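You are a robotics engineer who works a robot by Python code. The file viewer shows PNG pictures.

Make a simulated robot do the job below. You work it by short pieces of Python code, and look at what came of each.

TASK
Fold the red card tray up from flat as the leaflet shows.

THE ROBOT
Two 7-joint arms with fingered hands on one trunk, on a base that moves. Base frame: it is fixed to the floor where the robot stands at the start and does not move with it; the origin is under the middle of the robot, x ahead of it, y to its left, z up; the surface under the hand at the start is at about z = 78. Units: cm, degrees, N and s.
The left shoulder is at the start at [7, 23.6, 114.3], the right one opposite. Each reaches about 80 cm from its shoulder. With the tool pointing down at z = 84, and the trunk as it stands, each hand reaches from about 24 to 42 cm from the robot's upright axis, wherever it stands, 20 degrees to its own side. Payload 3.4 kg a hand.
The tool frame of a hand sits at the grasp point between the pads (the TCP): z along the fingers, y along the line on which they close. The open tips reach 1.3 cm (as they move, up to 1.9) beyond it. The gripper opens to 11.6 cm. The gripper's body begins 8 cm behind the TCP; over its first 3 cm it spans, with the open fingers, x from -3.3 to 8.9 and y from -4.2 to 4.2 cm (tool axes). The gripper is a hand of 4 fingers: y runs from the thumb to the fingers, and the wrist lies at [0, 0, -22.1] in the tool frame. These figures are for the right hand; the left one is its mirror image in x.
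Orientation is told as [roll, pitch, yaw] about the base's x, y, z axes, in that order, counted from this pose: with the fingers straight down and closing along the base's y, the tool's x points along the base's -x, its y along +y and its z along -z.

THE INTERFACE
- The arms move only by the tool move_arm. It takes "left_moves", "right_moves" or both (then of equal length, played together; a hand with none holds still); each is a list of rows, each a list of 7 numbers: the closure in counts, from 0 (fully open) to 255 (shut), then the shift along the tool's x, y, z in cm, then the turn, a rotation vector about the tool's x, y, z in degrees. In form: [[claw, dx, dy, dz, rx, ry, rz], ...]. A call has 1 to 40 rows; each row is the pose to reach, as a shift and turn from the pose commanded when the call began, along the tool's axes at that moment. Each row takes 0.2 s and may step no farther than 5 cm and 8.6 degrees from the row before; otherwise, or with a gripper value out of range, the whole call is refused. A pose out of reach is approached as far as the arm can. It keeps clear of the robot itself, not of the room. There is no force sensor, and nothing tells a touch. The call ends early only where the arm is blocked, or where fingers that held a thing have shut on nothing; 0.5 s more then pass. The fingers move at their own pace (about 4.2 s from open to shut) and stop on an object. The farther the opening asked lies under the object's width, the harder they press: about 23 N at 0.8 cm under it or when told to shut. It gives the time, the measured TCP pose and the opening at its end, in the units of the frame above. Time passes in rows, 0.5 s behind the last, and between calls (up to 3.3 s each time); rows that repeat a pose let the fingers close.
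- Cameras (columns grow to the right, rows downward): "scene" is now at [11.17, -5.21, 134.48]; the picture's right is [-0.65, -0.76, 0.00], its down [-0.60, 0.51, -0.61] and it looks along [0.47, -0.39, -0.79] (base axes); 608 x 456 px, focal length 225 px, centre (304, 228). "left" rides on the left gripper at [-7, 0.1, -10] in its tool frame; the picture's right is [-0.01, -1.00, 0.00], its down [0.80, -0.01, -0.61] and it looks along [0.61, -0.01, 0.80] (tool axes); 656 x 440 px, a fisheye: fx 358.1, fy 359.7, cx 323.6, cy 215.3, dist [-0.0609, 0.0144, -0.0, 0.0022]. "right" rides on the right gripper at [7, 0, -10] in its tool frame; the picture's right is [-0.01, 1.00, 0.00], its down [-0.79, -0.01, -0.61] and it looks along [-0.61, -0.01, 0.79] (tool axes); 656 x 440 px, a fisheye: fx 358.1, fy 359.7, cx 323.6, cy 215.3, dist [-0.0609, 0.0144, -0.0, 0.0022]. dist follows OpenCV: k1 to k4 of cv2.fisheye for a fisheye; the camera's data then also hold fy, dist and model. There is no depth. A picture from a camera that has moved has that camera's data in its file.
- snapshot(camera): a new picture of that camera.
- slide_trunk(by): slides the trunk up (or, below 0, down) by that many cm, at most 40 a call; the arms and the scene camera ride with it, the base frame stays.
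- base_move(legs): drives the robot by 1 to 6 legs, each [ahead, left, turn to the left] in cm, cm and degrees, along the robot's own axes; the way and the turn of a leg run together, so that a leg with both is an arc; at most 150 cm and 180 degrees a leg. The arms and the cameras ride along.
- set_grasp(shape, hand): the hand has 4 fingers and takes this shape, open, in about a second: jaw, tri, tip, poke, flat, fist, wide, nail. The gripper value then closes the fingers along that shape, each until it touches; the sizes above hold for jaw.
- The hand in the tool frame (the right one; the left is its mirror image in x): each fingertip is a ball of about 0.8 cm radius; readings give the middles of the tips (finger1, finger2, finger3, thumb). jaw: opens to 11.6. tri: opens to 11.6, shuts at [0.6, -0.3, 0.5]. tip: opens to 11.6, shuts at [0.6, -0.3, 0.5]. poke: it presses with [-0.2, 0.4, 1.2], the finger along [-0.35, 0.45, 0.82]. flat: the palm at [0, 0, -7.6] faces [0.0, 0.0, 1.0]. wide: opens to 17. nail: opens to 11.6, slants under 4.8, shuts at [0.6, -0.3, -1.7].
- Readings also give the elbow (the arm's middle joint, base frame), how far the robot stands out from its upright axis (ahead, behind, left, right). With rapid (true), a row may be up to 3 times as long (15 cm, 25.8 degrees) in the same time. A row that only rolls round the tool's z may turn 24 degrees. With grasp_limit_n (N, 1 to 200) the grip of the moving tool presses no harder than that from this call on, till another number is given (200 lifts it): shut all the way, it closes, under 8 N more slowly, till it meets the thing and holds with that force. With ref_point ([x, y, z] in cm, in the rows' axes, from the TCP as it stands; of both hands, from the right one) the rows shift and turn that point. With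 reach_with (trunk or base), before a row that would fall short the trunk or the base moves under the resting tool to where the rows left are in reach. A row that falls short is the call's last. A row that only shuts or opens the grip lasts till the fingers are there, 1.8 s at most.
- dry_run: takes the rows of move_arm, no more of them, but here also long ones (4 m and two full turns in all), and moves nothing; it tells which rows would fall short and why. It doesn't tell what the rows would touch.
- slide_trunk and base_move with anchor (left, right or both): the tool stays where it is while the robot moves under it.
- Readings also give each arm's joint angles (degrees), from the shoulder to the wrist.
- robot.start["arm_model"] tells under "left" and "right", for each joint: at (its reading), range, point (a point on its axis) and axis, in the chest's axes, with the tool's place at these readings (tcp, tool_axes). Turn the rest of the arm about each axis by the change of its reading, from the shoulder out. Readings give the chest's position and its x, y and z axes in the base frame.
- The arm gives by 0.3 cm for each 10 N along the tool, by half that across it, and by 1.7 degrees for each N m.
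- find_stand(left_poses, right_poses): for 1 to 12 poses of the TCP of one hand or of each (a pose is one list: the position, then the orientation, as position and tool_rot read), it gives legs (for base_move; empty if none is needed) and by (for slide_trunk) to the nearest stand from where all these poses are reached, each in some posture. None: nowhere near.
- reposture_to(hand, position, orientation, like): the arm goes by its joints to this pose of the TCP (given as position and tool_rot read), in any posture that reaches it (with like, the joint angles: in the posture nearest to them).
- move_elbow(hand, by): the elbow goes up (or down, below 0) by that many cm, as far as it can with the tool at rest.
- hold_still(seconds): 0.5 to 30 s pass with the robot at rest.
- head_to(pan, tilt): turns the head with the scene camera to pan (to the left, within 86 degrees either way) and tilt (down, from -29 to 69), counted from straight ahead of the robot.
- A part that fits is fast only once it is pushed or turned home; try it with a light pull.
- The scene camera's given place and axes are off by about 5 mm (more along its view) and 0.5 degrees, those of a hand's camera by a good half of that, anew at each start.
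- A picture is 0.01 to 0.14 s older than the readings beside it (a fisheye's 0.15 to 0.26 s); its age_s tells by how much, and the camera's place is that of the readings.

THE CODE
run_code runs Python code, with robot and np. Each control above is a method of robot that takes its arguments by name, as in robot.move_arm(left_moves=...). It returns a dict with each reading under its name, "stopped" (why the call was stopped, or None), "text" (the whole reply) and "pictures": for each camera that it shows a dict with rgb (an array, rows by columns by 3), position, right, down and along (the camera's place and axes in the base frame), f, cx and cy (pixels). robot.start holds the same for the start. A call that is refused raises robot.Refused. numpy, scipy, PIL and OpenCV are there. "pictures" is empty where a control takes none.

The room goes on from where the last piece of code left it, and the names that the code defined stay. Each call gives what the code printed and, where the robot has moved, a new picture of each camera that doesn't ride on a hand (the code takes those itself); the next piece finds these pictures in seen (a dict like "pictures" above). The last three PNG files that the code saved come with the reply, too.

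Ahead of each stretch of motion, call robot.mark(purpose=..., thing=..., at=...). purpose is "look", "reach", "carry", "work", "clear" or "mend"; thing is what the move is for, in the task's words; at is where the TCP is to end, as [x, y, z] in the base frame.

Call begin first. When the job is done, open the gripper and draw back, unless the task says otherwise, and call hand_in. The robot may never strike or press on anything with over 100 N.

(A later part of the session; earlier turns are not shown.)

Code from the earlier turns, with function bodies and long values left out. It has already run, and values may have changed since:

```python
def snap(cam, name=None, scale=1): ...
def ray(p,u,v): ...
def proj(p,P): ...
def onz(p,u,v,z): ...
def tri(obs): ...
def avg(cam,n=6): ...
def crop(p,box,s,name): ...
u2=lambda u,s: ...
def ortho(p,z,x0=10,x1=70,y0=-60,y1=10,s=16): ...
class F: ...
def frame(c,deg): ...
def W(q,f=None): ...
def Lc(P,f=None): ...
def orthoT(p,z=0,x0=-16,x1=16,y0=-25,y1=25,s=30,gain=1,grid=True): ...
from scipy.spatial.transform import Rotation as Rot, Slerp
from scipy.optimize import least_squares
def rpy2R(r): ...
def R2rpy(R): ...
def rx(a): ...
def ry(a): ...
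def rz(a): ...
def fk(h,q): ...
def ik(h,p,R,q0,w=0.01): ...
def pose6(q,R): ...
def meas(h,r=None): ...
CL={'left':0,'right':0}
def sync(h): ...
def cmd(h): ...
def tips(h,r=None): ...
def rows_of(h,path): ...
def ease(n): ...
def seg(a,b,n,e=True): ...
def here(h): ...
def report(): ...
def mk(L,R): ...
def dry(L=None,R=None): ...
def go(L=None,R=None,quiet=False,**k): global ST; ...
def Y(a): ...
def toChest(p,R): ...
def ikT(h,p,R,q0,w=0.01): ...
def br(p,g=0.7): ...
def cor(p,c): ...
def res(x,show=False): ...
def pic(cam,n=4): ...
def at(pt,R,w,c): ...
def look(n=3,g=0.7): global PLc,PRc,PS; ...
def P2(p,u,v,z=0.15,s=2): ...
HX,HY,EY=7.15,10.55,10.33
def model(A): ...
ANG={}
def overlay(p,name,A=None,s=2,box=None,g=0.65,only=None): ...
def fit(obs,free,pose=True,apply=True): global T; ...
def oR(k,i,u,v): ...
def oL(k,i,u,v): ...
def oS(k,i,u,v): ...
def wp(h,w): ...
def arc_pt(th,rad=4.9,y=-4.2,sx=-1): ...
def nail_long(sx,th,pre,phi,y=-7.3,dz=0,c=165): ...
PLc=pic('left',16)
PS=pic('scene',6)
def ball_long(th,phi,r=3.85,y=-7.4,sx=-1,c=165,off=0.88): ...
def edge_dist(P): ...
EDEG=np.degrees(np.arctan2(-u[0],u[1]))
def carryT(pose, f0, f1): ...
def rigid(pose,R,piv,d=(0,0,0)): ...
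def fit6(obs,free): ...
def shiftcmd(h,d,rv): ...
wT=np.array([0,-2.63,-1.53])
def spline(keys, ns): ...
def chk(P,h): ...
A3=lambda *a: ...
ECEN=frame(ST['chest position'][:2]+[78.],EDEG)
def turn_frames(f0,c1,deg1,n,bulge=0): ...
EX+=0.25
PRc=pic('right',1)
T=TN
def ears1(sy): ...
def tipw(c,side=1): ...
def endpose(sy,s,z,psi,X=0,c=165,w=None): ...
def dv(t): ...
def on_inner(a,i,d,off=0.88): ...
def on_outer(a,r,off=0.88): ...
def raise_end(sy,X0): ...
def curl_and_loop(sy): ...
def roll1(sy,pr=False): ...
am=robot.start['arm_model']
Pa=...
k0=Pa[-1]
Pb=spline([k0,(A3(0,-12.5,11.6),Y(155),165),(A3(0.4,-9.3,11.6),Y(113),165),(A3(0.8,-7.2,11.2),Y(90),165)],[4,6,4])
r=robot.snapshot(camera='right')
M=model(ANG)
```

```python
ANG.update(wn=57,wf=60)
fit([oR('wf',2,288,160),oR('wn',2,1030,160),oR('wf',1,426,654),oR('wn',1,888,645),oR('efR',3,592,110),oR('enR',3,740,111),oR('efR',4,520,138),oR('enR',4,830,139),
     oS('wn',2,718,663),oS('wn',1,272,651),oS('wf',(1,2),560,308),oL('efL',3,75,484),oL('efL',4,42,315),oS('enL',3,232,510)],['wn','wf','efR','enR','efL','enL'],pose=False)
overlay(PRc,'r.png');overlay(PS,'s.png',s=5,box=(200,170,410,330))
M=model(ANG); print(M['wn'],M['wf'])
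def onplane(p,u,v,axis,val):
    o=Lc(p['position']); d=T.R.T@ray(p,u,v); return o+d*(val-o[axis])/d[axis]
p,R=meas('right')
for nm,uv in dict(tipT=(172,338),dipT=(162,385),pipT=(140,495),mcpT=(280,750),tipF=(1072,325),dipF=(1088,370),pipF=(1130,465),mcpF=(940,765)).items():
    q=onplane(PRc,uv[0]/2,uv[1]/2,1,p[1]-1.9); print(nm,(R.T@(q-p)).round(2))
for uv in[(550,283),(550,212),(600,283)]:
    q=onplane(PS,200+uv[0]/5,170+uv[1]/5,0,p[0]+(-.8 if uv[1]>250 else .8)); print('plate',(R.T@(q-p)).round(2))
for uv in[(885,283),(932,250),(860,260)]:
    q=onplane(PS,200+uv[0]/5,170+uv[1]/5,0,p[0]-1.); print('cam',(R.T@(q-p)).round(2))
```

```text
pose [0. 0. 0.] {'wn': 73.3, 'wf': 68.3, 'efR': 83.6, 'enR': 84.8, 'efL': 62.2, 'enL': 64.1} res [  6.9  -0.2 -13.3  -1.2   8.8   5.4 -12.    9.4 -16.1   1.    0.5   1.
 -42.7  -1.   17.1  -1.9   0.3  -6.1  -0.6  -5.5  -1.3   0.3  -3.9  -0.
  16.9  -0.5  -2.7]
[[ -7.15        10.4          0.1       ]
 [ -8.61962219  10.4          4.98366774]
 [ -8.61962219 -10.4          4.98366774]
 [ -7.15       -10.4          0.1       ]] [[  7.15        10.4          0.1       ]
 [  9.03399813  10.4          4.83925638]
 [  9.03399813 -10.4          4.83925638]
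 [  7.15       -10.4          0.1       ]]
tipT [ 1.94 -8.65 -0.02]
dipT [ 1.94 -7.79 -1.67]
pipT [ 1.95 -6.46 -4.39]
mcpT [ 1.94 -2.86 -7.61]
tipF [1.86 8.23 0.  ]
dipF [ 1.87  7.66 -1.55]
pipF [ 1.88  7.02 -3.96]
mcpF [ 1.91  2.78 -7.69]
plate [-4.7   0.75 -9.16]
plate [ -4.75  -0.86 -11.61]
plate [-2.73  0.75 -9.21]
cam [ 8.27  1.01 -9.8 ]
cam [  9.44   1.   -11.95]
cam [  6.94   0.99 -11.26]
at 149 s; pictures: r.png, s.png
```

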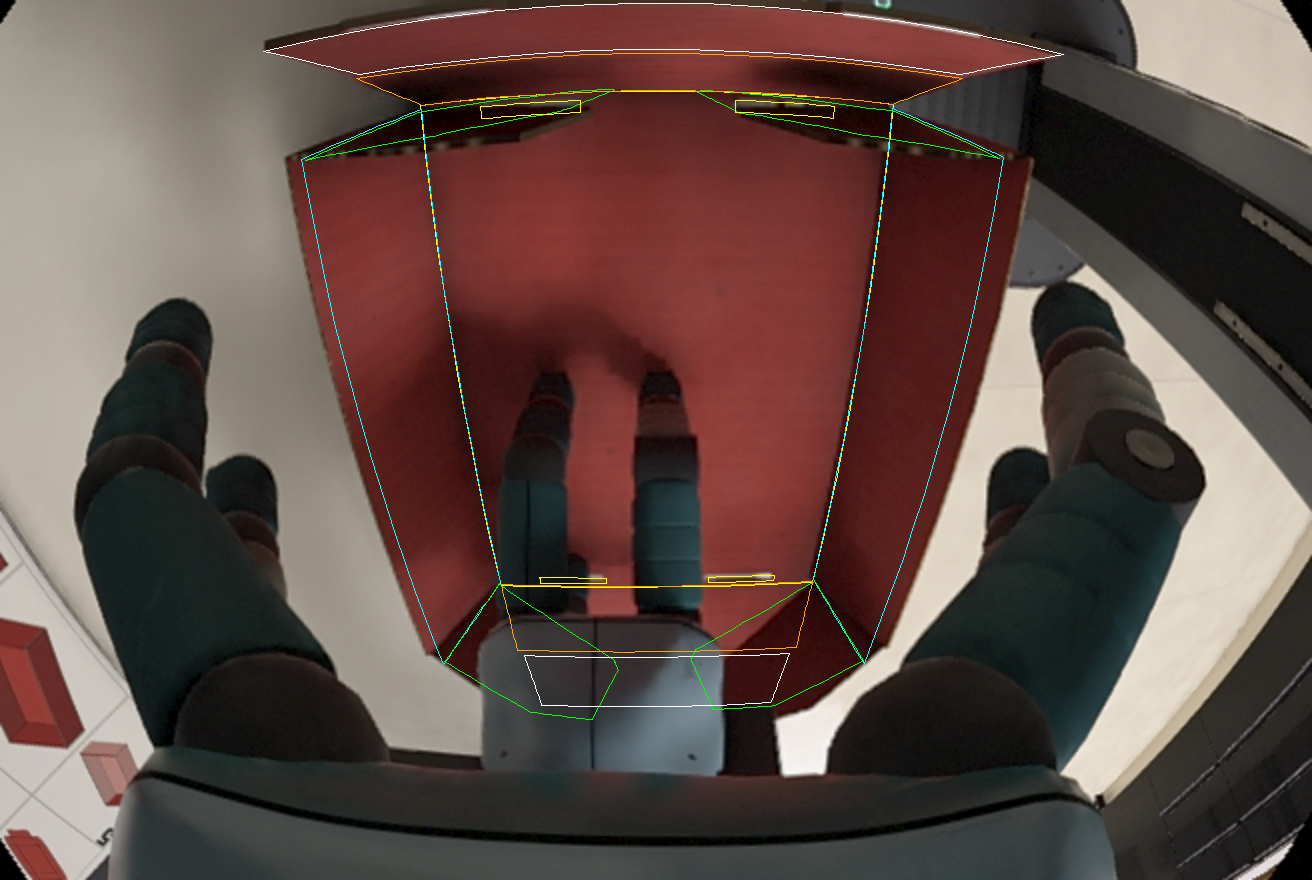

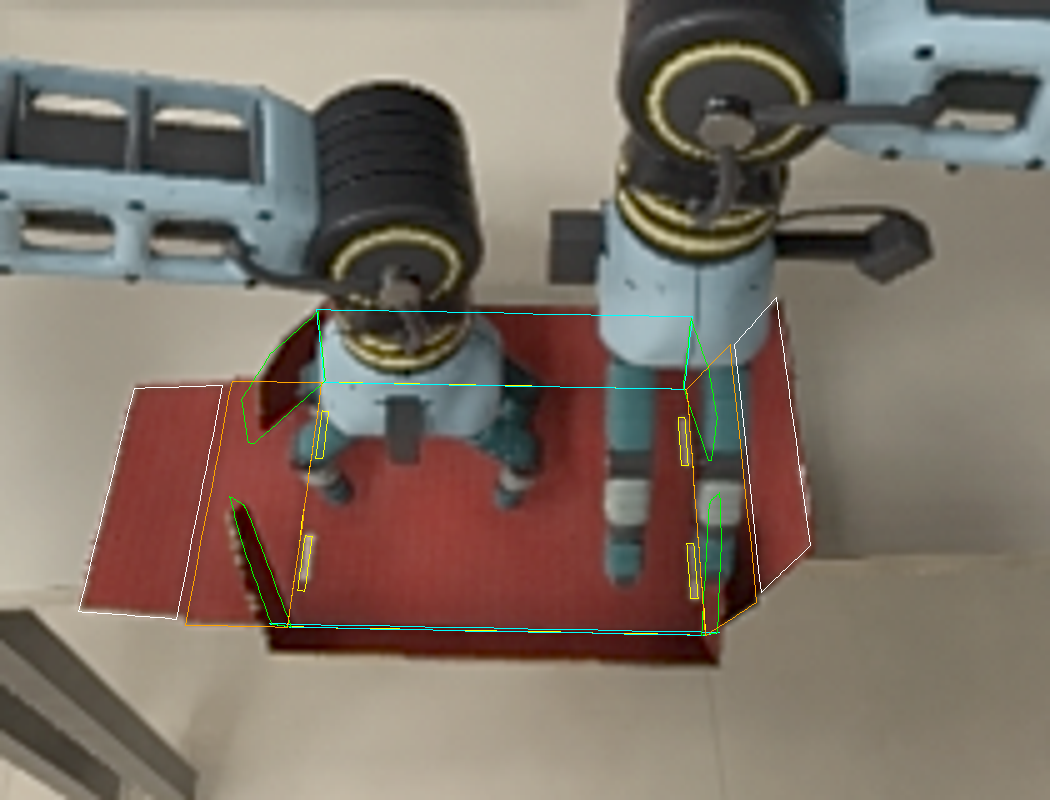

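```python
ANG.update(wn=58,wf=61,efR=86,enR=85,efL=69,enL=69)
fit([oR('wf',2,288,160),oR('wn',2,1030,160),oR('wf',1,426,654),oR('wn',1,888,645),oS('wn',2,718,663),oS('wn',1,272,651)],['wn','wf'],pose=False)
wTw=A3(0,-9.2,-1.1); wFw=A3(0,8.95,-1.0); YG=-6.7
fb=lambda x,z,th,c=0: at([x,YG,z],ry(th)@Y(90),wTw,c)
nb=lambda x,z,th,c=0: at([x,YG,z],ry(th)@Y(90),wFw,c)
P=[fb(10.3,11.3,1.5),fb(10.8,9.3,4.5),fb(11.2,7.2,7.5),fb(11.2,5.5,9.5),fb(10.9,4.7,10),fb(10.1,4.8,10),fb(9.2,5.0,9),fb(8.5,5.15,7),fb(8.35,5.6,4.5),fb(8.1,6.4,1),
   nb(-11.0,5.9,-4),nb(-11.3,5.0,-7.5),nb(-11.0,4.55,-9),nb(-10.2,4.7,-9),nb(-9.3,4.9,-8),nb(-8.6,5.05,-6.5),nb(-8.35,5.1,-4.5)]
chk(P,'right')
for p in P: print((p[0]+p[1]@wTw).round(1),(p[0]+p[1]@wFw).round(1))
t=robot.dry_run(**mk(None,P))['text']; print(t)
if t.startswith('every row is in reach'):
    robot.mark(purpose='work',thing='long walls of the red card tray, drawn upright',at=[float(x) for x in W(P[-1][0])])
    go(None,P); look(2)
```

```text
pose [0. 0. 0.] {'wn': 58.5, 'wf': 58.1} res [-2.8 -0.2  0.9 -1.1  0.7  1.  -0.2  3.2  0.4 -0.2 -0.9  0.4]
right 17 max step 1.66 5.0
[10.3 -6.7 11.3] [-7.8 -6.7 11.7]
[10.8 -6.7  9.3] [-7.3 -6.7 10.6]
[11.2 -6.7  7.2] [-6.8 -6.7  9.5]
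[11.2 -6.7  5.5] [-6.7 -6.7  8.4]
[10.9 -6.7  4.7] [-7.  -6.7  7.8]
[10.1 -6.7  4.8] [-7.8 -6.7  7.9]
[ 9.2 -6.7  5. ] [-8.7 -6.7  7.7]
[ 8.5 -6.7  5.2] [-9.5 -6.7  7.3]
[ 8.4 -6.7  5.6] [-9.8 -6.7  6.9]
[ 8.1 -6.7  6.4] [-10.   -6.7   6.6]
[ 7.1 -6.7  7.3] [-11.   -6.7   5.9]
[ 6.7 -6.7  7.5] [-11.3  -6.7   5. ]
[ 6.9 -6.7  7.5] [-11.   -6.7   4.6]
[ 7.7 -6.7  7.6] [-10.2  -6.7   4.7]
[ 8.7 -6.7  7.5] [-9.3 -6.7  4.9]
[ 9.4 -6.7  7.2] [-8.6 -6.7  5. ]
[ 9.7 -6.7  6.6] [-8.4 -6.7  5.1]
every row is in reach
right fingertips at the last pose, as now bent (base frame): [[21.6, -28.7, 83.0], [22.8, -25.0, 83.1], [39.6, -31.9, 84.6], [38.2, -35.5, 84.6]]
left at [1.72 4.35 1.47] err [ 0.11 -0.13  0.67] rot err [ 0.1 -0.5 -0.1] gap 7.48 q [84.8, 25.7, -106.8, 104.8, -100.3, 72.9, -9.8]
   tips tool [[-1.89, 4.37, 0.51], [1.92, 4.4, 0.46], [1.98, -4.63, 0.55], [-1.9, -4.44, 0.51]] 
   tips tray [[3.62, 8.72, 0.98], [-0.19, 8.75, 1.0], [-0.25, -0.28, 0.89], [3.63, -0.09, 0.97]]
right at [ 0.69 -6.63  4.8 ] err [ 0.04  0.07 -0.01] rot err [-0.1 -0.1  0.1] gap 16.98 q [83.7, 31.3, -100.9, 115.2, -105.8, 79.4, 87.2]
   tips tool [[1.91, 9.53, -1.35], [-1.89, 9.39, -1.39], [-1.95, -9.41, -1.34], [1.89, -9.49, -1.42]] 
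   tips tray [[-8.91, -8.55, 5.38], [-8.78, -4.75, 5.43], [9.96, -4.67, 6.89], [10.04, -8.51, 6.98]]
clock 153.2 stopped None trunk [-64.9, 29.1]
at 153 s; pictures: scene, r.png, l.png, s.png
```

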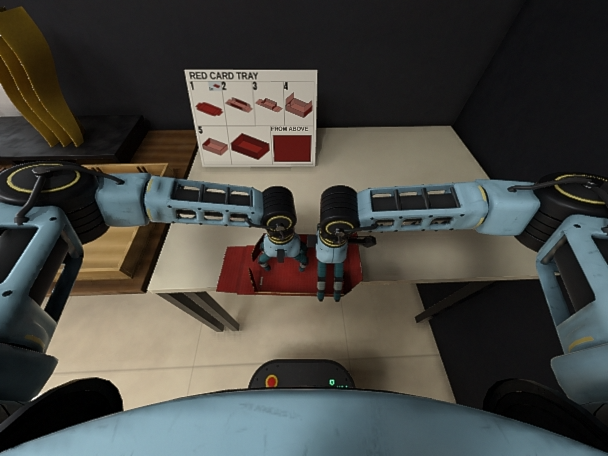

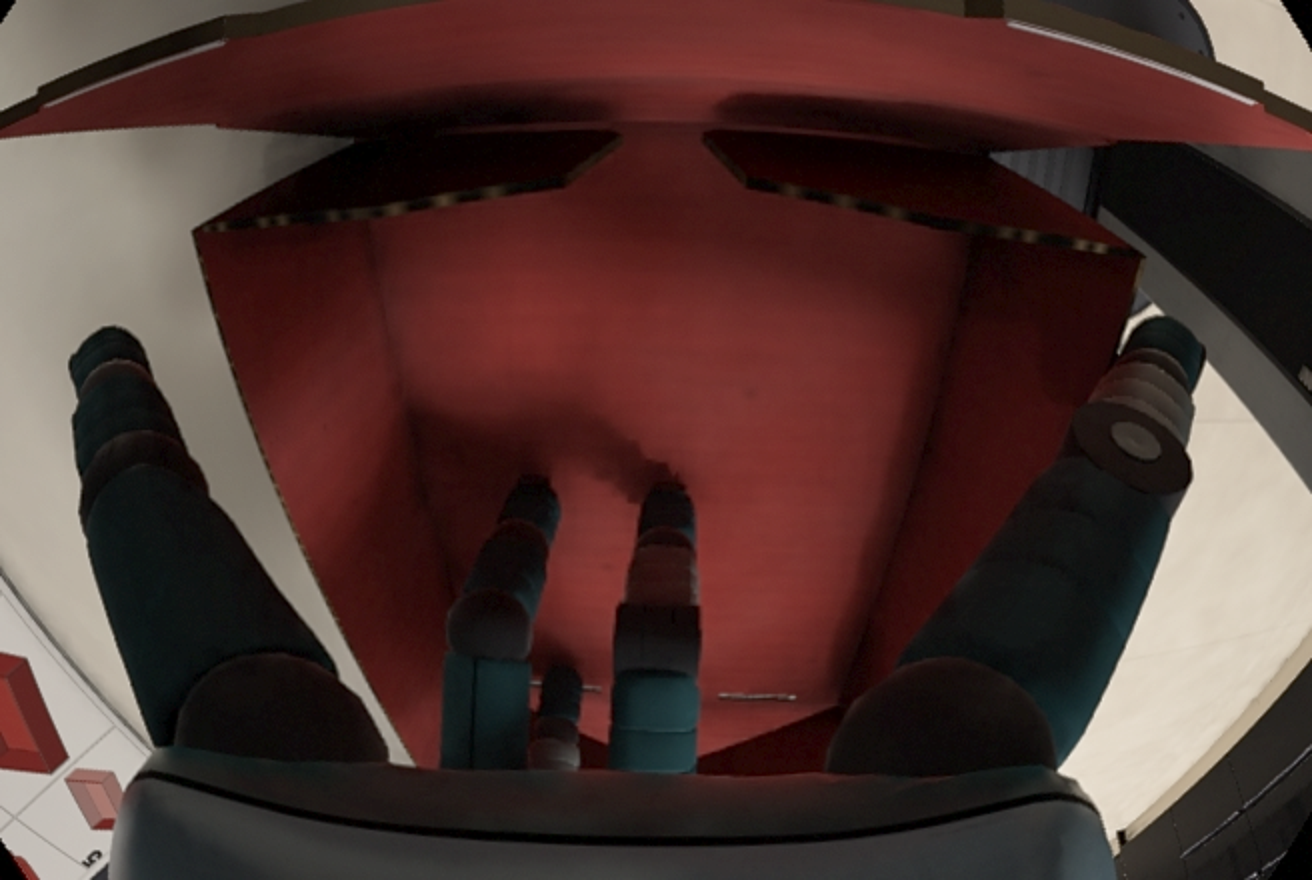

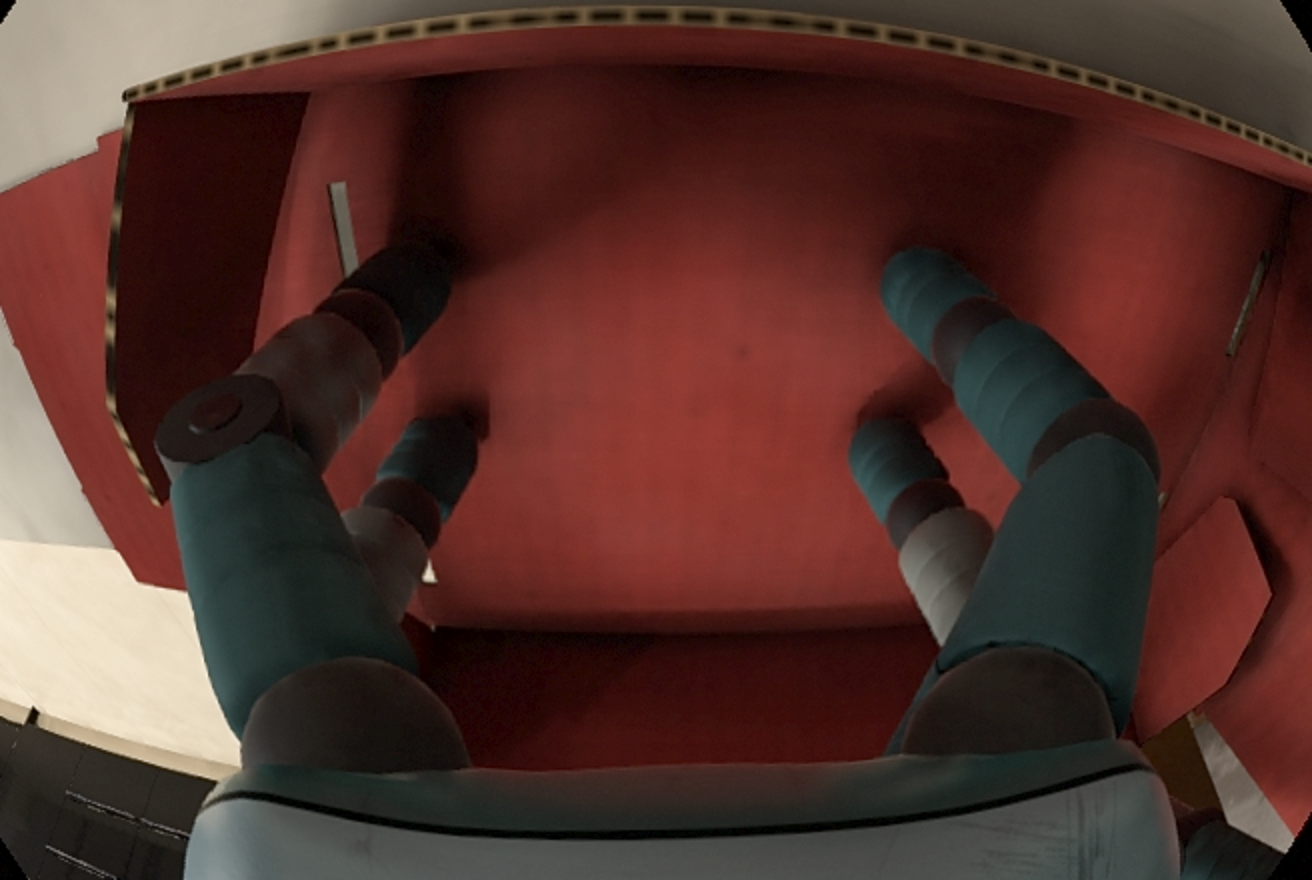

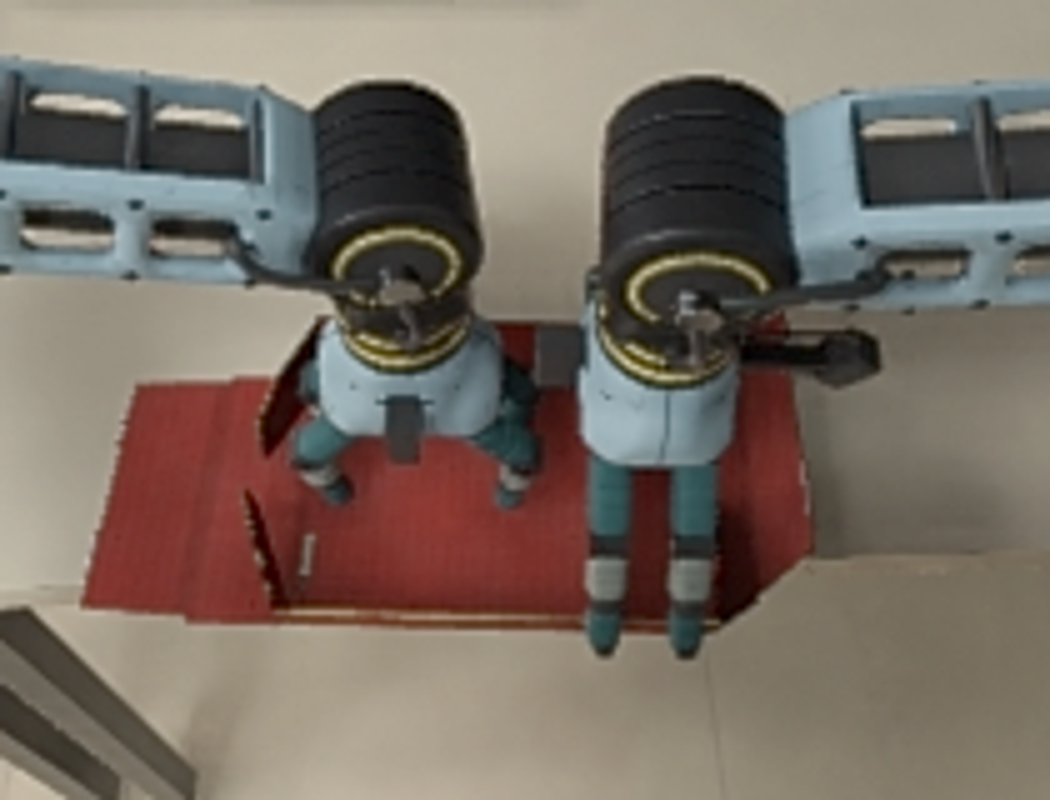

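```python
wTw=A3(0,-9.45,-1.38); wFw=A3(0,9.45,-1.38)
P=[nb(-8.8,5.1,-2),nb(-8.95,4.8,-0.3),(A3(0.4,YG,3.25),Y(90),12),(A3(0.25,YG,3.4),Y(90),24),(A3(0.1,YG,3.6),Y(90),36),(A3(0.0,YG,3.8),Y(90),48),(A3(0,YG,3.85),Y(90),60),(A3(0,YG,3.85),Y(90),70)]
chk(P,'right')
robot.mark(purpose='work',thing='long walls of the red card tray, held upright',at=[float(x) for x in W(P[-1][0])])
go(None,P,grasp_limit_n=8); look(2)
```

```text
right 8 max step 0.76 2.5
left at [1.72 4.35 1.47] err [ 0.11 -0.13  0.67] rot err [ 0.1 -0.4 -0.1] gap 7.48 q [84.8, 25.7, -106.8, 104.8, -100.3, 72.9, -9.7]
   tips tool [[-1.89, 4.37, 0.51], [1.92, 4.4, 0.46], [1.98, -4.63, 0.55], [-1.82, -4.48, 0.53]] 
   tips tray [[3.62, 8.72, 0.98], [-0.19, 8.75, 1.0], [-0.25, -0.28, 0.9], [3.55, -0.13, 0.94]]
right at [-0.11 -6.71  3.73] err [-0.11 -0.01 -0.12] rot err [-0.1 -0.1  0.1] gap 15.18 q [82.1, 30.8, -100.4, 112.1, -102.1, 79.4, 84.1]
   tips tool [[1.93, 8.22, -0.53], [-1.93, 8.25, -0.46], [-1.9, -8.34, -0.45], [1.9, -8.29, -0.56]] 
   tips tray [[-8.33, -8.65, 4.25], [-8.36, -4.79, 4.17], [8.23, -4.79, 4.19], [8.18, -8.59, 4.31]]
clock 155.3 stopped None trunk [-64.9, 29.1]
at 155 s; pictures: scene, r.png, l.png, s.png
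```

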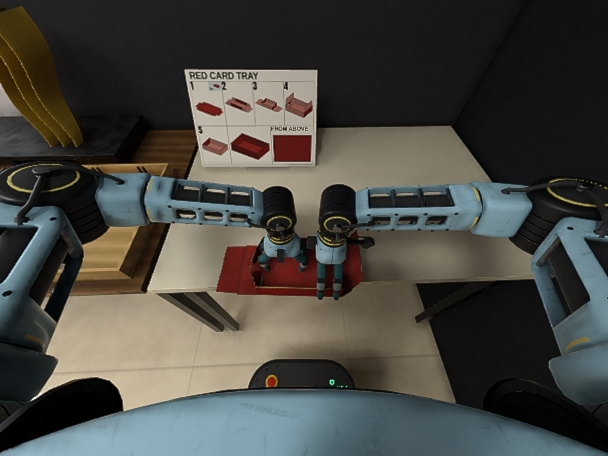

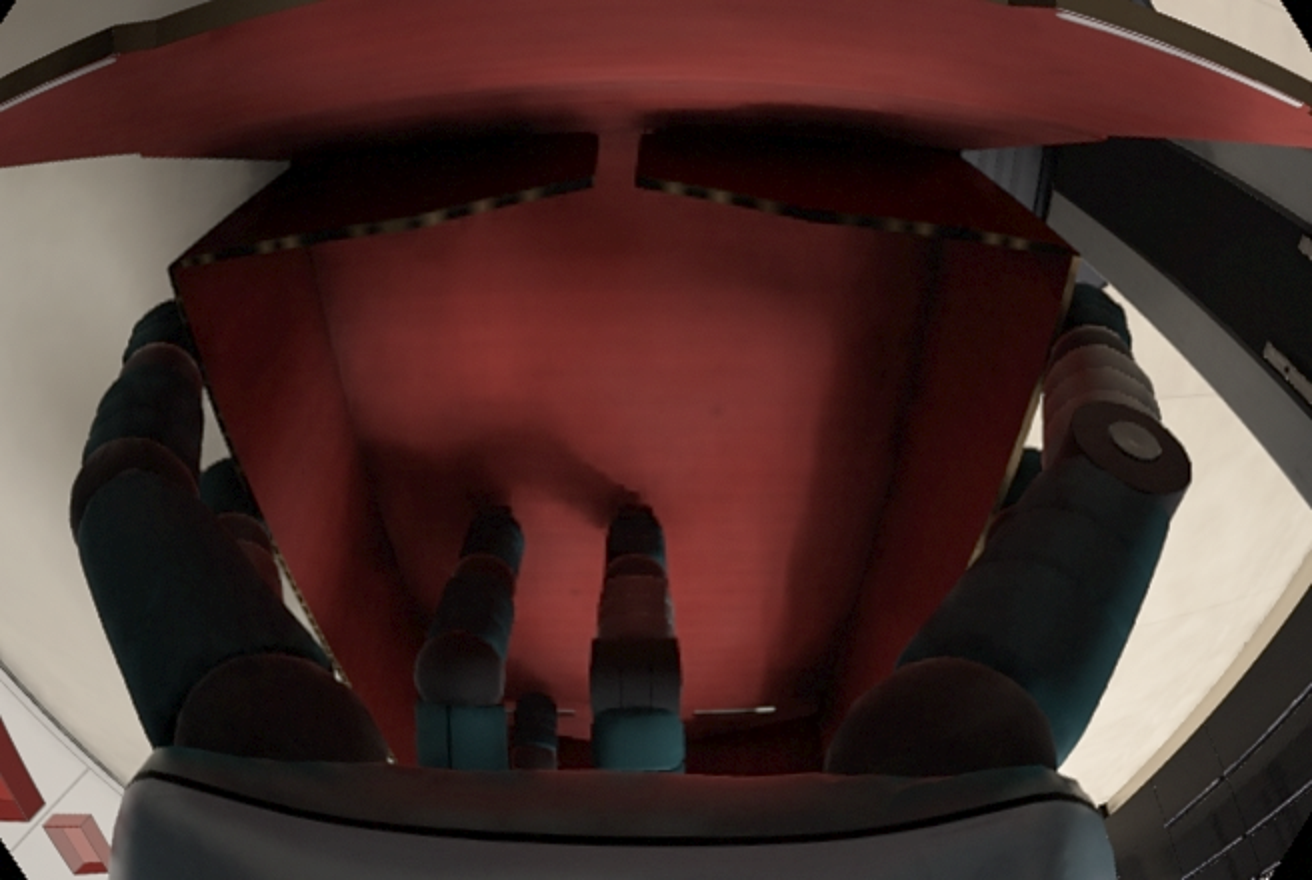

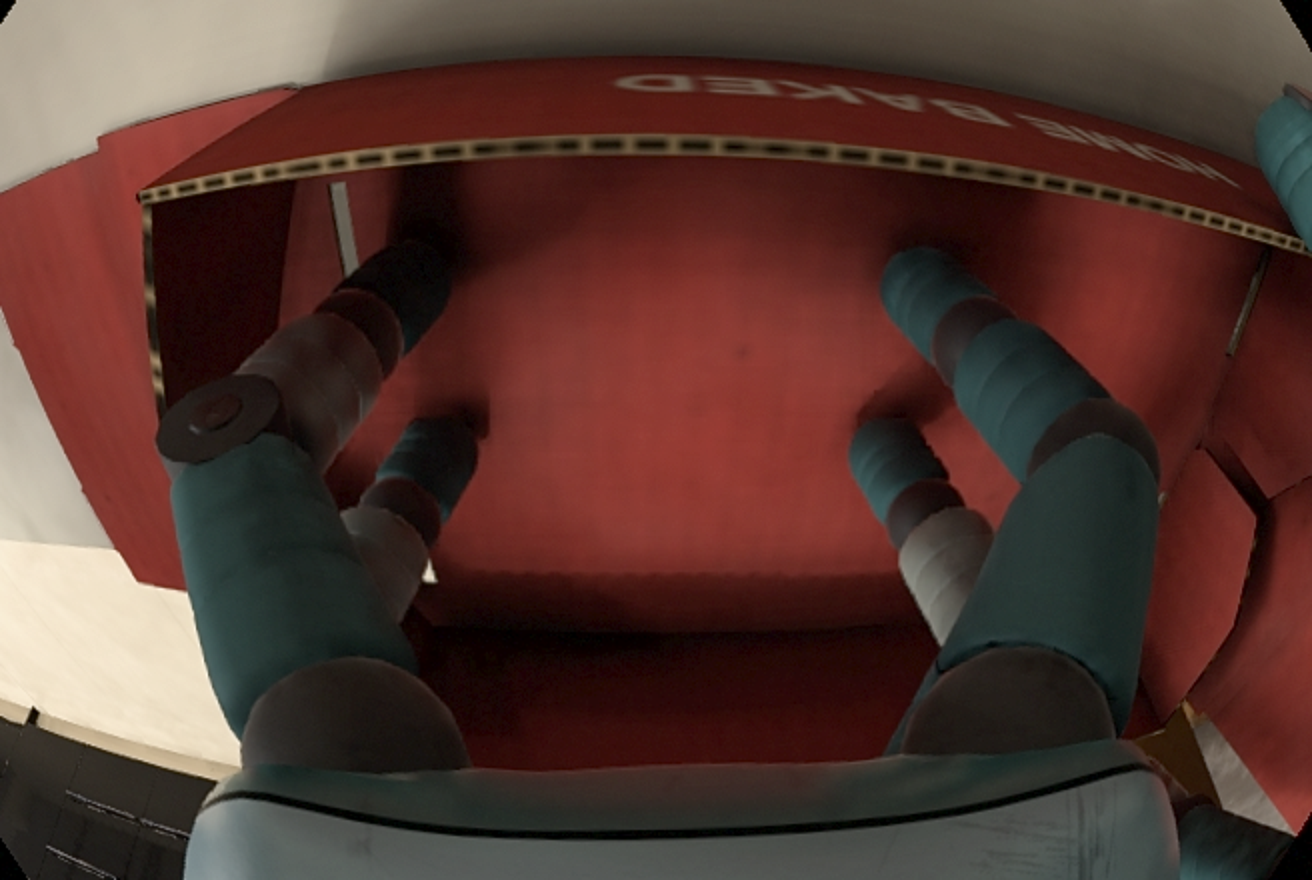

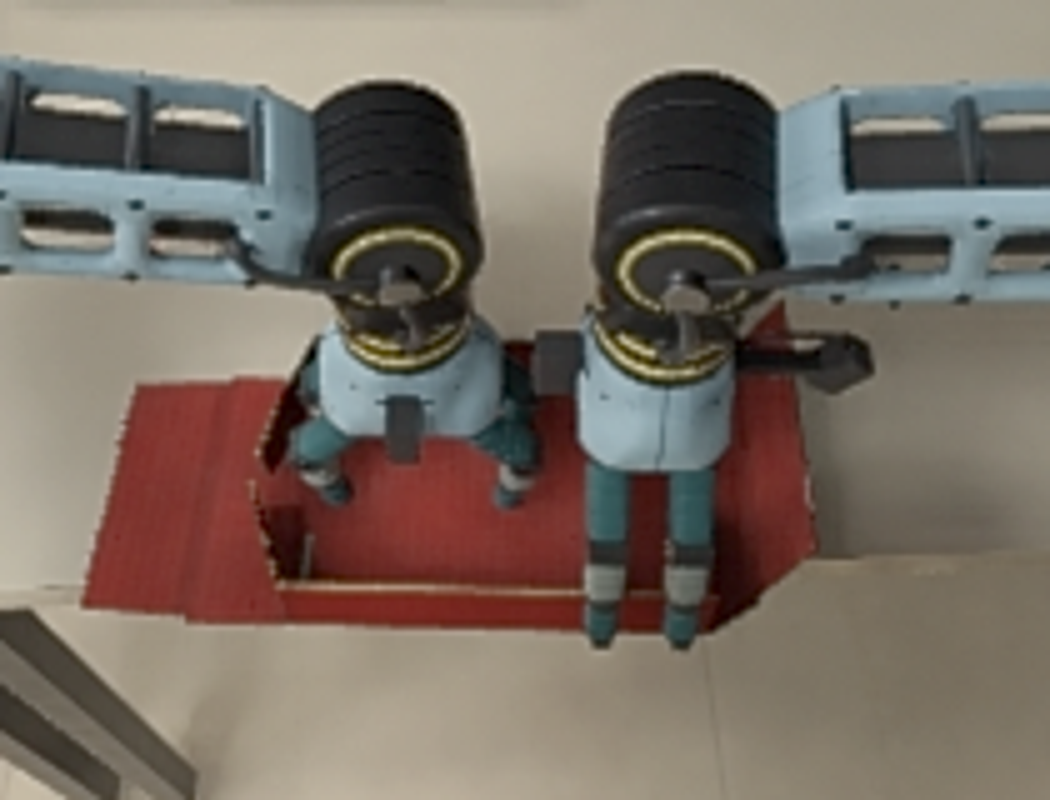

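```python
ANG.update(wn=90,wf=90)
print(EDEG,T.deg,Lc(T.c,ECEN),EX)
c0=Lc(T.c,ECEN)
T1=frame(W([EX+11.5,c0[1],0],ECEN),EDEG)
tests=[endpose(1,12.3,1.25,35),endpose(1,9,1.25,33),endpose(1,0.9,7.9,45),endpose(1,11.9,6,50),endpose(1,11.9,2.9,52)]+roll1(1)[::3]+[endpose(1,0.9,2.0,3)]
pR=(A3(0,YG,3.7),Y(90),70)
L=[(A3(1.7,6,9),Y(0),165)]+[carryT(p,T,T1) for p in tests]
print(robot.dry_run(**mk(L,[pR]+[carryT(pR,T,T1)]*len(tests)))['text'])
tests=[endpose(-1,5,9,45)]+roll1(-1)[3::3]+[endpose(-1,0.9,2.0,3)]
print(robot.dry_run(**mk(None,[(A3(0,-9,12),Y(90),70),(A3(4,-12,12),Y(135),70)]+[carryT(p,T,T1) for p in tests]))['text'])
```

```text
-19.44701432430769 -22.477707097497152 [37.97706241 -0.76629697  0.        ] 34.22122840721022
every row is in reach
left fingertips at the last pose, as now bent (base frame): [[46.0, -14.7, 77.8], [42.4, -13.5, 77.8], [39.4, -21.9, 78.3], [42.9, -23.1, 78.3]]
right fingertips at the last pose, as now bent (base frame): [[29.2, -31.8, 82.2], [30.5, -28.2, 82.2], [46.0, -33.7, 82.2], [44.8, -37.3, 82.3]]
every row is in reach
right fingertips at the last pose, as now bent (base frame): [[36.0, -43.0, 78.7], [32.4, -41.8, 78.7], [37.8, -26.2, 79.5], [41.4, -27.5, 79.6]]
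at 155 s; pictures: scene
```

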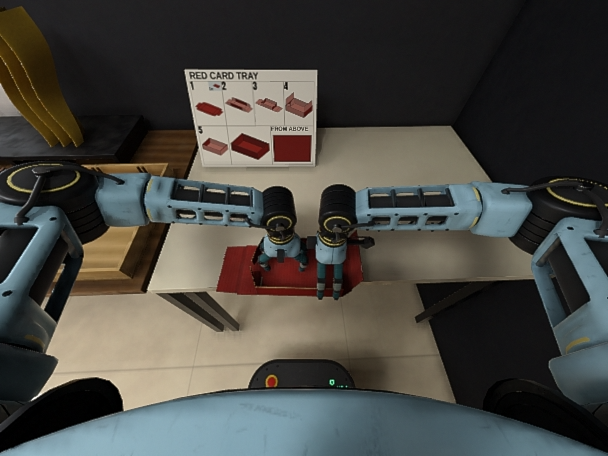

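```python
crop(br(PS,.8),(60,110,320,330),4,'a.png')
P0=robot.start['pictures']['scene']; crop(br(P0,.8),(0,60,400,360),3,'b.png')
print(P2(PS,149,291,0,1),P2(PS,195,170,0,1),P2(PS,172,165,0,1),P2(PS,138,278,0,1))
```

```text
[-6.54 38.38  0.  ] [39.57 40.39  0.  ] [42.18 49.93  0.  ] [-3.12 42.72  0.  ]
at 155 s; pictures: a.png, b.png
```

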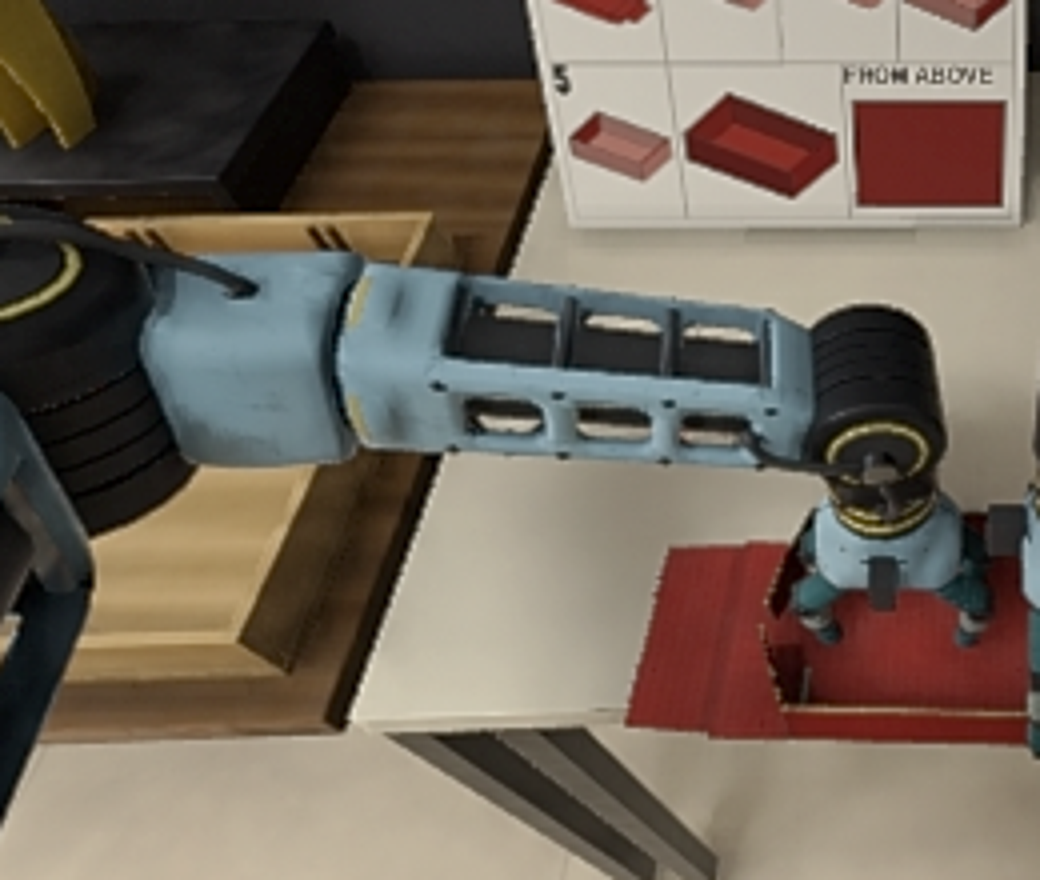

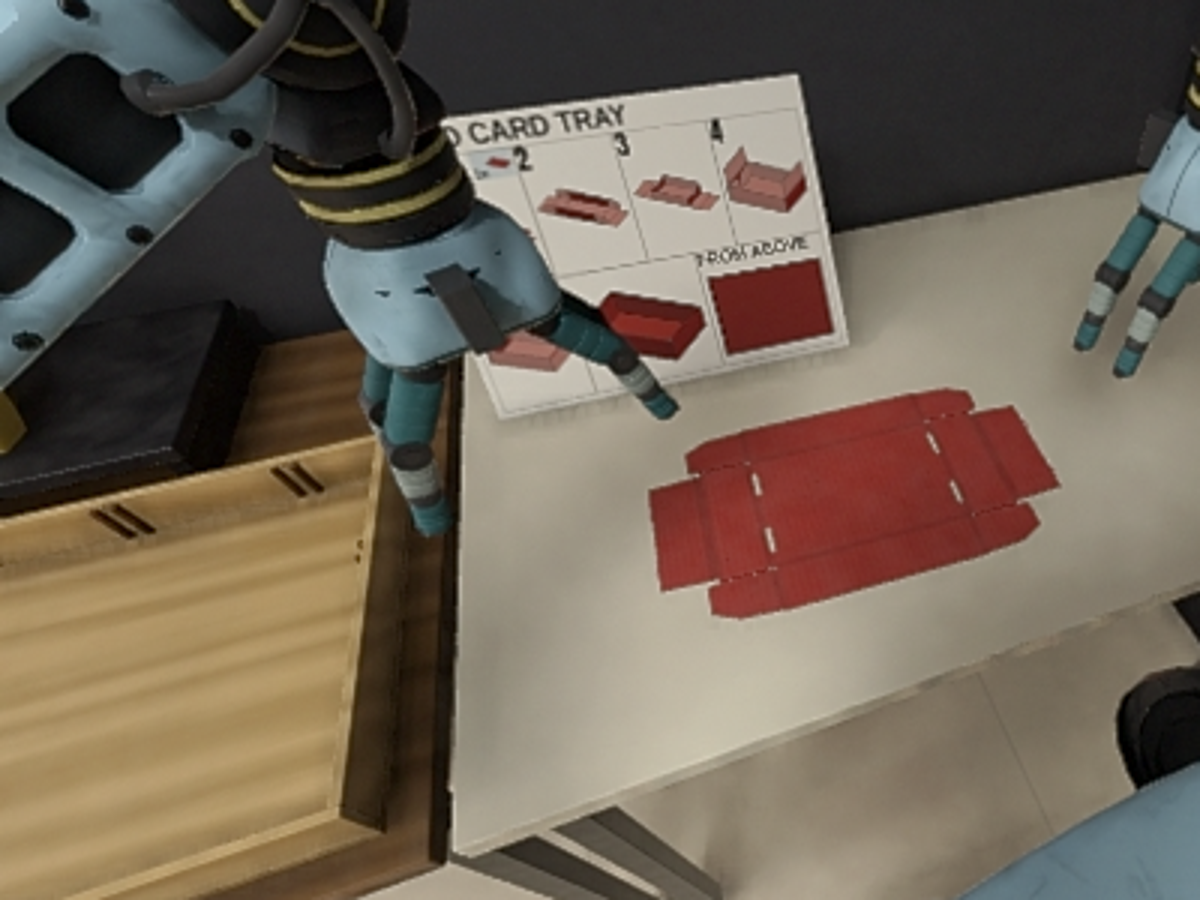

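```python
def held(tilt,lift,z=3.73):
    Rt=rx(tilt); o=A3(0,-HY,0)
    return (o+Rt@(A3(-0.1,YG,z)-o)+A3(0,0,lift),Rt@Y(90),70)
L=spline([here('left'),(A3(1.7,4.0,3.2),Y(0),75),(A3(2.0,5.6,7.7),rx(-3)@Y(0),165),(A3(3.8,14,8.0),rx(-16)@Y(0),165),carryT(endpose(1,11.8,5.0,28),T,T1),carryT(endpose(1,12.6,1.35,35),T,T1)],[3,4,4,5,4])
n=len(L); R=[]
h0=here('right')
fs=[T]*6+turn_frames(T,Lc(T1.c,ECEN),T1.deg,12)+[T1]*2
for k in range(n):
    if k<5: R.append(seg(h0,held(0,0),5)[k]); continue
    tilt=np.interp(k,[4,7,11,13,17,19],[0,.4,.8,1.8,4.8,5]); lift=np.interp(k,[4,7,15,19],[0,.4,.4,0.0])
    R.append(carryT(held(tilt,lift),T,fs[k]))
chk(L,'left');chk(R,'right')
t=robot.dry_run(**mk(L,R))['text']; print(t)
if t.startswith('every row is in reach'):
    robot.mark(purpose='reach',thing='left end flap of the red card tray',at=[float(x) for x in W(L[-1][0])])
    go(L,R,quiet=True); T0old=T; T=T1; report(); look(2)
```

```text
left 20 max step 2.64 3.9
right 20 max step 0.84 0.8
every row is in reach
left fingertips at the last pose, as now bent (base frame): [[49.4, -5.0, 76.6], [45.9, -3.7, 76.6], [43.4, -10.7, 81.8], [46.9, -11.8, 81.7]]
right fingertips at the last pose, as now bent (base frame): [[29.0, -32.1, 82.4], [30.2, -28.5, 82.7], [45.8, -34.0, 82.7], [44.6, -37.6, 82.5]]
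left at [-0.08 20.2   1.53] err [-0.08  0.09 -0.09] rot err [-0.2 -0.1  0. ] gap 4.05 q [70.6, 65.6, -95.2, 97.7, -65.8, 51.7, -71.8]
   tips tool [[-1.94, 2.72, -1.67], [1.95, 2.61, -1.57], [1.91, -2.64, -1.64], [-1.9, -2.64, -1.5]] 
   tips tray [[1.86, 23.39, 1.33], [-2.03, 23.24, 1.31], [-1.99, 18.99, 4.39], [1.82, 18.91, 4.28]]
right at [-0.05 -6.71  4.24] err [0.05 0.33 0.19] rot err [-0.3 -0.3 -0.2] gap 14.56 q [81.2, 28.9, -96.4, 95.3, -97.2, 75.7, 65.4]
   tips tool [[1.88, 8.04, -0.49], [-1.93, 7.9, -0.45], [-1.91, -7.96, -0.38], [1.88, -8.03, -0.54]] 
   tips tray [[-8.09, -8.6, 4.53], [-7.94, -4.8, 4.81], [7.92, -4.87, 4.82], [7.98, -8.66, 4.67]]
clock 160.4 stopped None trunk [-64.9, 29.1]
at 160 s; pictures: scene, r.png, l.png, s.png
```

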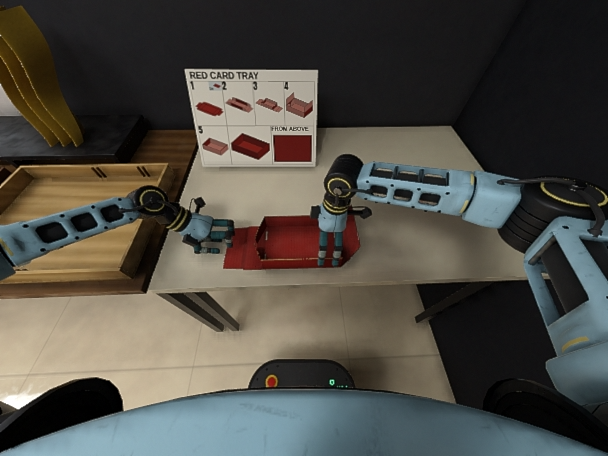

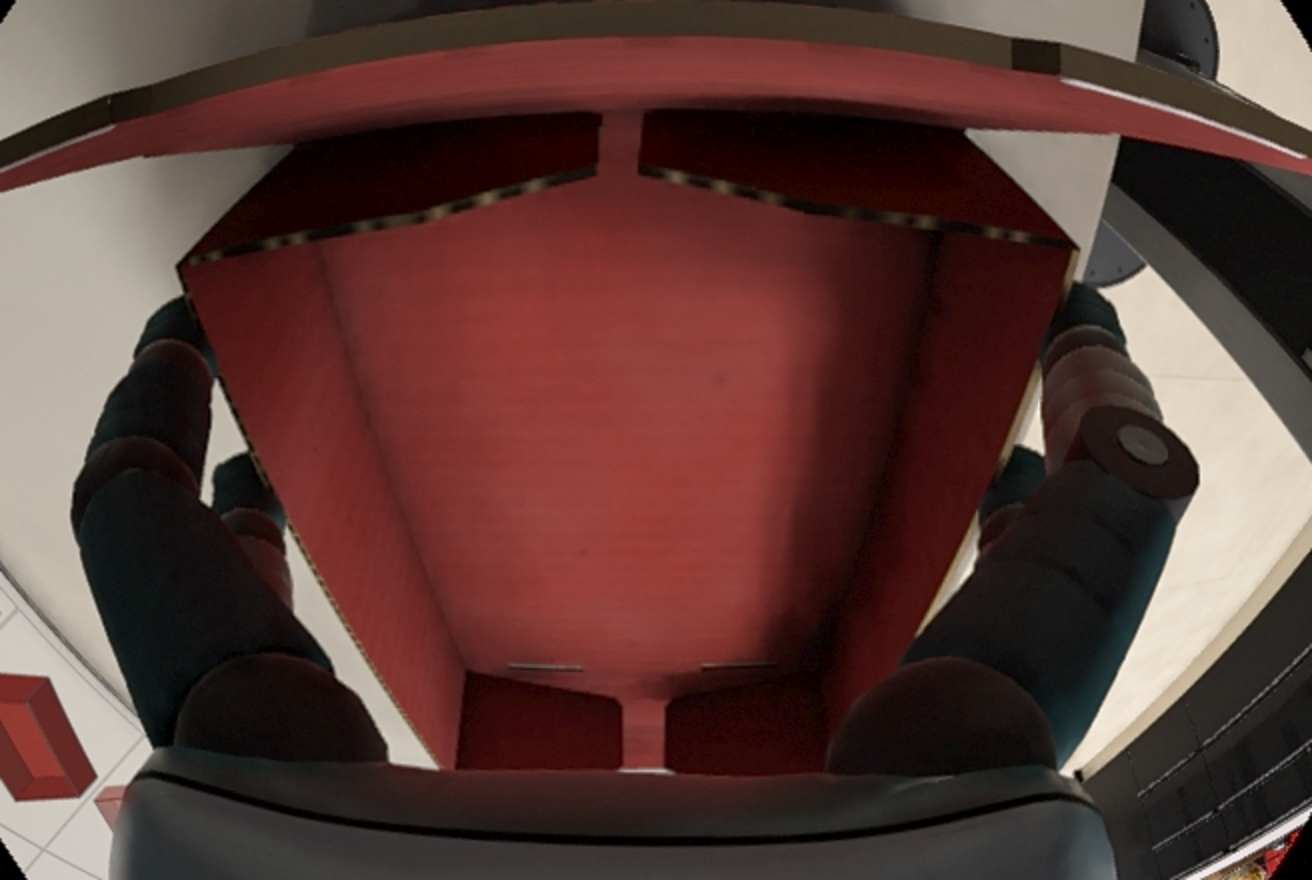

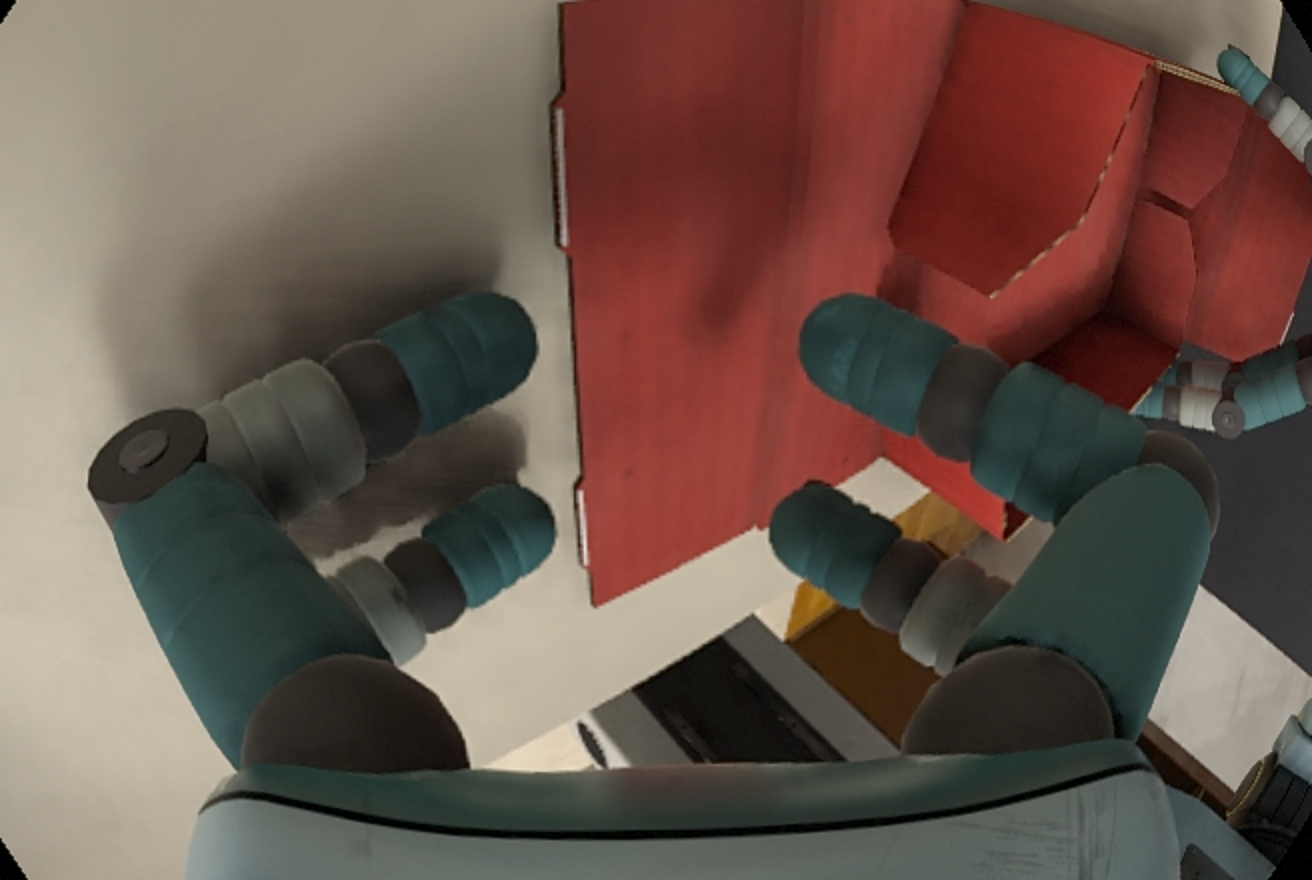

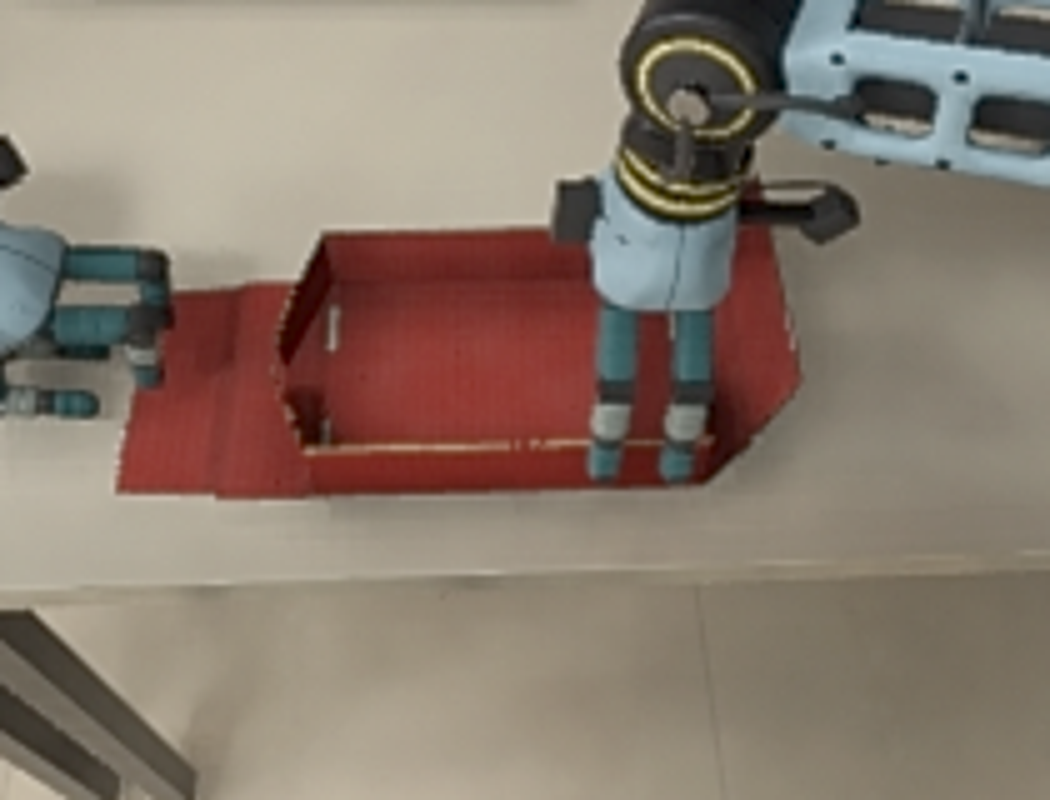

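```python
def fitp(obs,free,w0=0.02):
    def Mx(x):
        A=dict(ANG); A.update(zip(free,x[6:])); Rm=Rot.from_rotvec(x[3:6],degrees=True).as_matrix()
        return {k:v@Rm.T+x[:3] for k,v in model(A).items()}
    def r(x):
        M=Mx(x); o=[]
        for p,k,i,u,v in obs:
            if isinstance(i,tuple):
                a,b=W(M[k][i[0]])-p['position'],W(M[k][i[1]])-p['position']; n=np.cross(a,b); o.append(ray(p,u,v)@n/np.linalg.norm(n)*p['f'])
            else: o+=list(proj(p,W(M[k].mean(0) if i=='c' else M[k][i]))-[u,v])
        return np.r_[o,w0*x[:6]]
    x0=np.r_[np.zeros(6),[ANG.get(k,0) for k in free]].astype(float)
    s=least_squares(r,x0); s=least_squares(r,s.x,loss='soft_l1')
    print('shift',s.x[:3].round(2),'rot',s.x[3:6].round(1),dict(zip(free,s.x[6:].round(1).tolist())),'\nres',s.fun[:-6].round(1))
    return s.x,Mx(s.x)
obs=[oR('wf',2,180,266),oR('wn',2,1076,248),oR('sfL','c',546,667),oR('snL','c',738,666),
 oL('iL',2,594,605),oL('oL',2,760,530),oL('oL',3,884,457),oL('wf',1,1155,62),oL('wn',1,1004,539),oL('iL',(1,2),574,350),oL('iL',(1,2),562,50),
 oS('iL',2,118,491),oS('oL',2,216,498),oS('wn',1,306,453),oS('wf',1,324,234),oS('wn',2,714,440),oS('floor',2,708,483),oS('sfL','c',333,327)]
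x,M=fitp(obs,['wn','wf','oL','iL'])
print(M['iL'].round(2),M['floor'].round(2),M['wf'].round(2),M['wn'].round(2))
X_,e=tri([(PLc,594/2-.5,605/2-.5),(PS,200+118/5-.5,170+491/5-.5)]); print(Lc(X_),e)
```

```text
shift [-0.   -0.26  0.11] rot [ 0.6 -0.2  0.2] {'wn': 92.2, 'wf': 92.5, 'oL': -0.5, 'iL': -0.1} 
res [ 0.2  0.4  0.5 -0.6  0.3  3.5  1.3  2.9 -0.2 -0.2  1.2 -1.7 -2.7 -0.3
 -1.2 -0.2  0.6 -0.2  0.4 -0.1 -1.   0.2 -0.2  0.2 -0.8 -0.8 -0.9 -0.5
 -0.4 -0.3 -1.4  0.3 -0.2 -0.3]
[[ 6.79 16.01  0.37]
 [ 6.47 21.06  0.36]
 [-6.63 21.01  0.31]
 [-6.91 15.96  0.31]] [[  7.11  10.31   0.41]
 [  7.19 -10.79   0.18]
 [ -7.11 -10.84   0.12]
 [ -7.19  10.26   0.35]] [[  7.11  10.16   0.36]
 [  6.86  10.11   5.45]
 [  6.94 -10.69   5.22]
 [  7.18 -10.64   0.13]] [[ -7.19  10.11   0.3 ]
 [ -7.01  10.05   5.4 ]
 [ -6.93 -10.74   5.17]
 [ -7.12 -10.69   0.07]]
[-6.61889546 20.8778126   0.28694239] [0.12838982107761435, 0.12838982107761146]
at 160 s; pictures: none, as the robot has not moved
```

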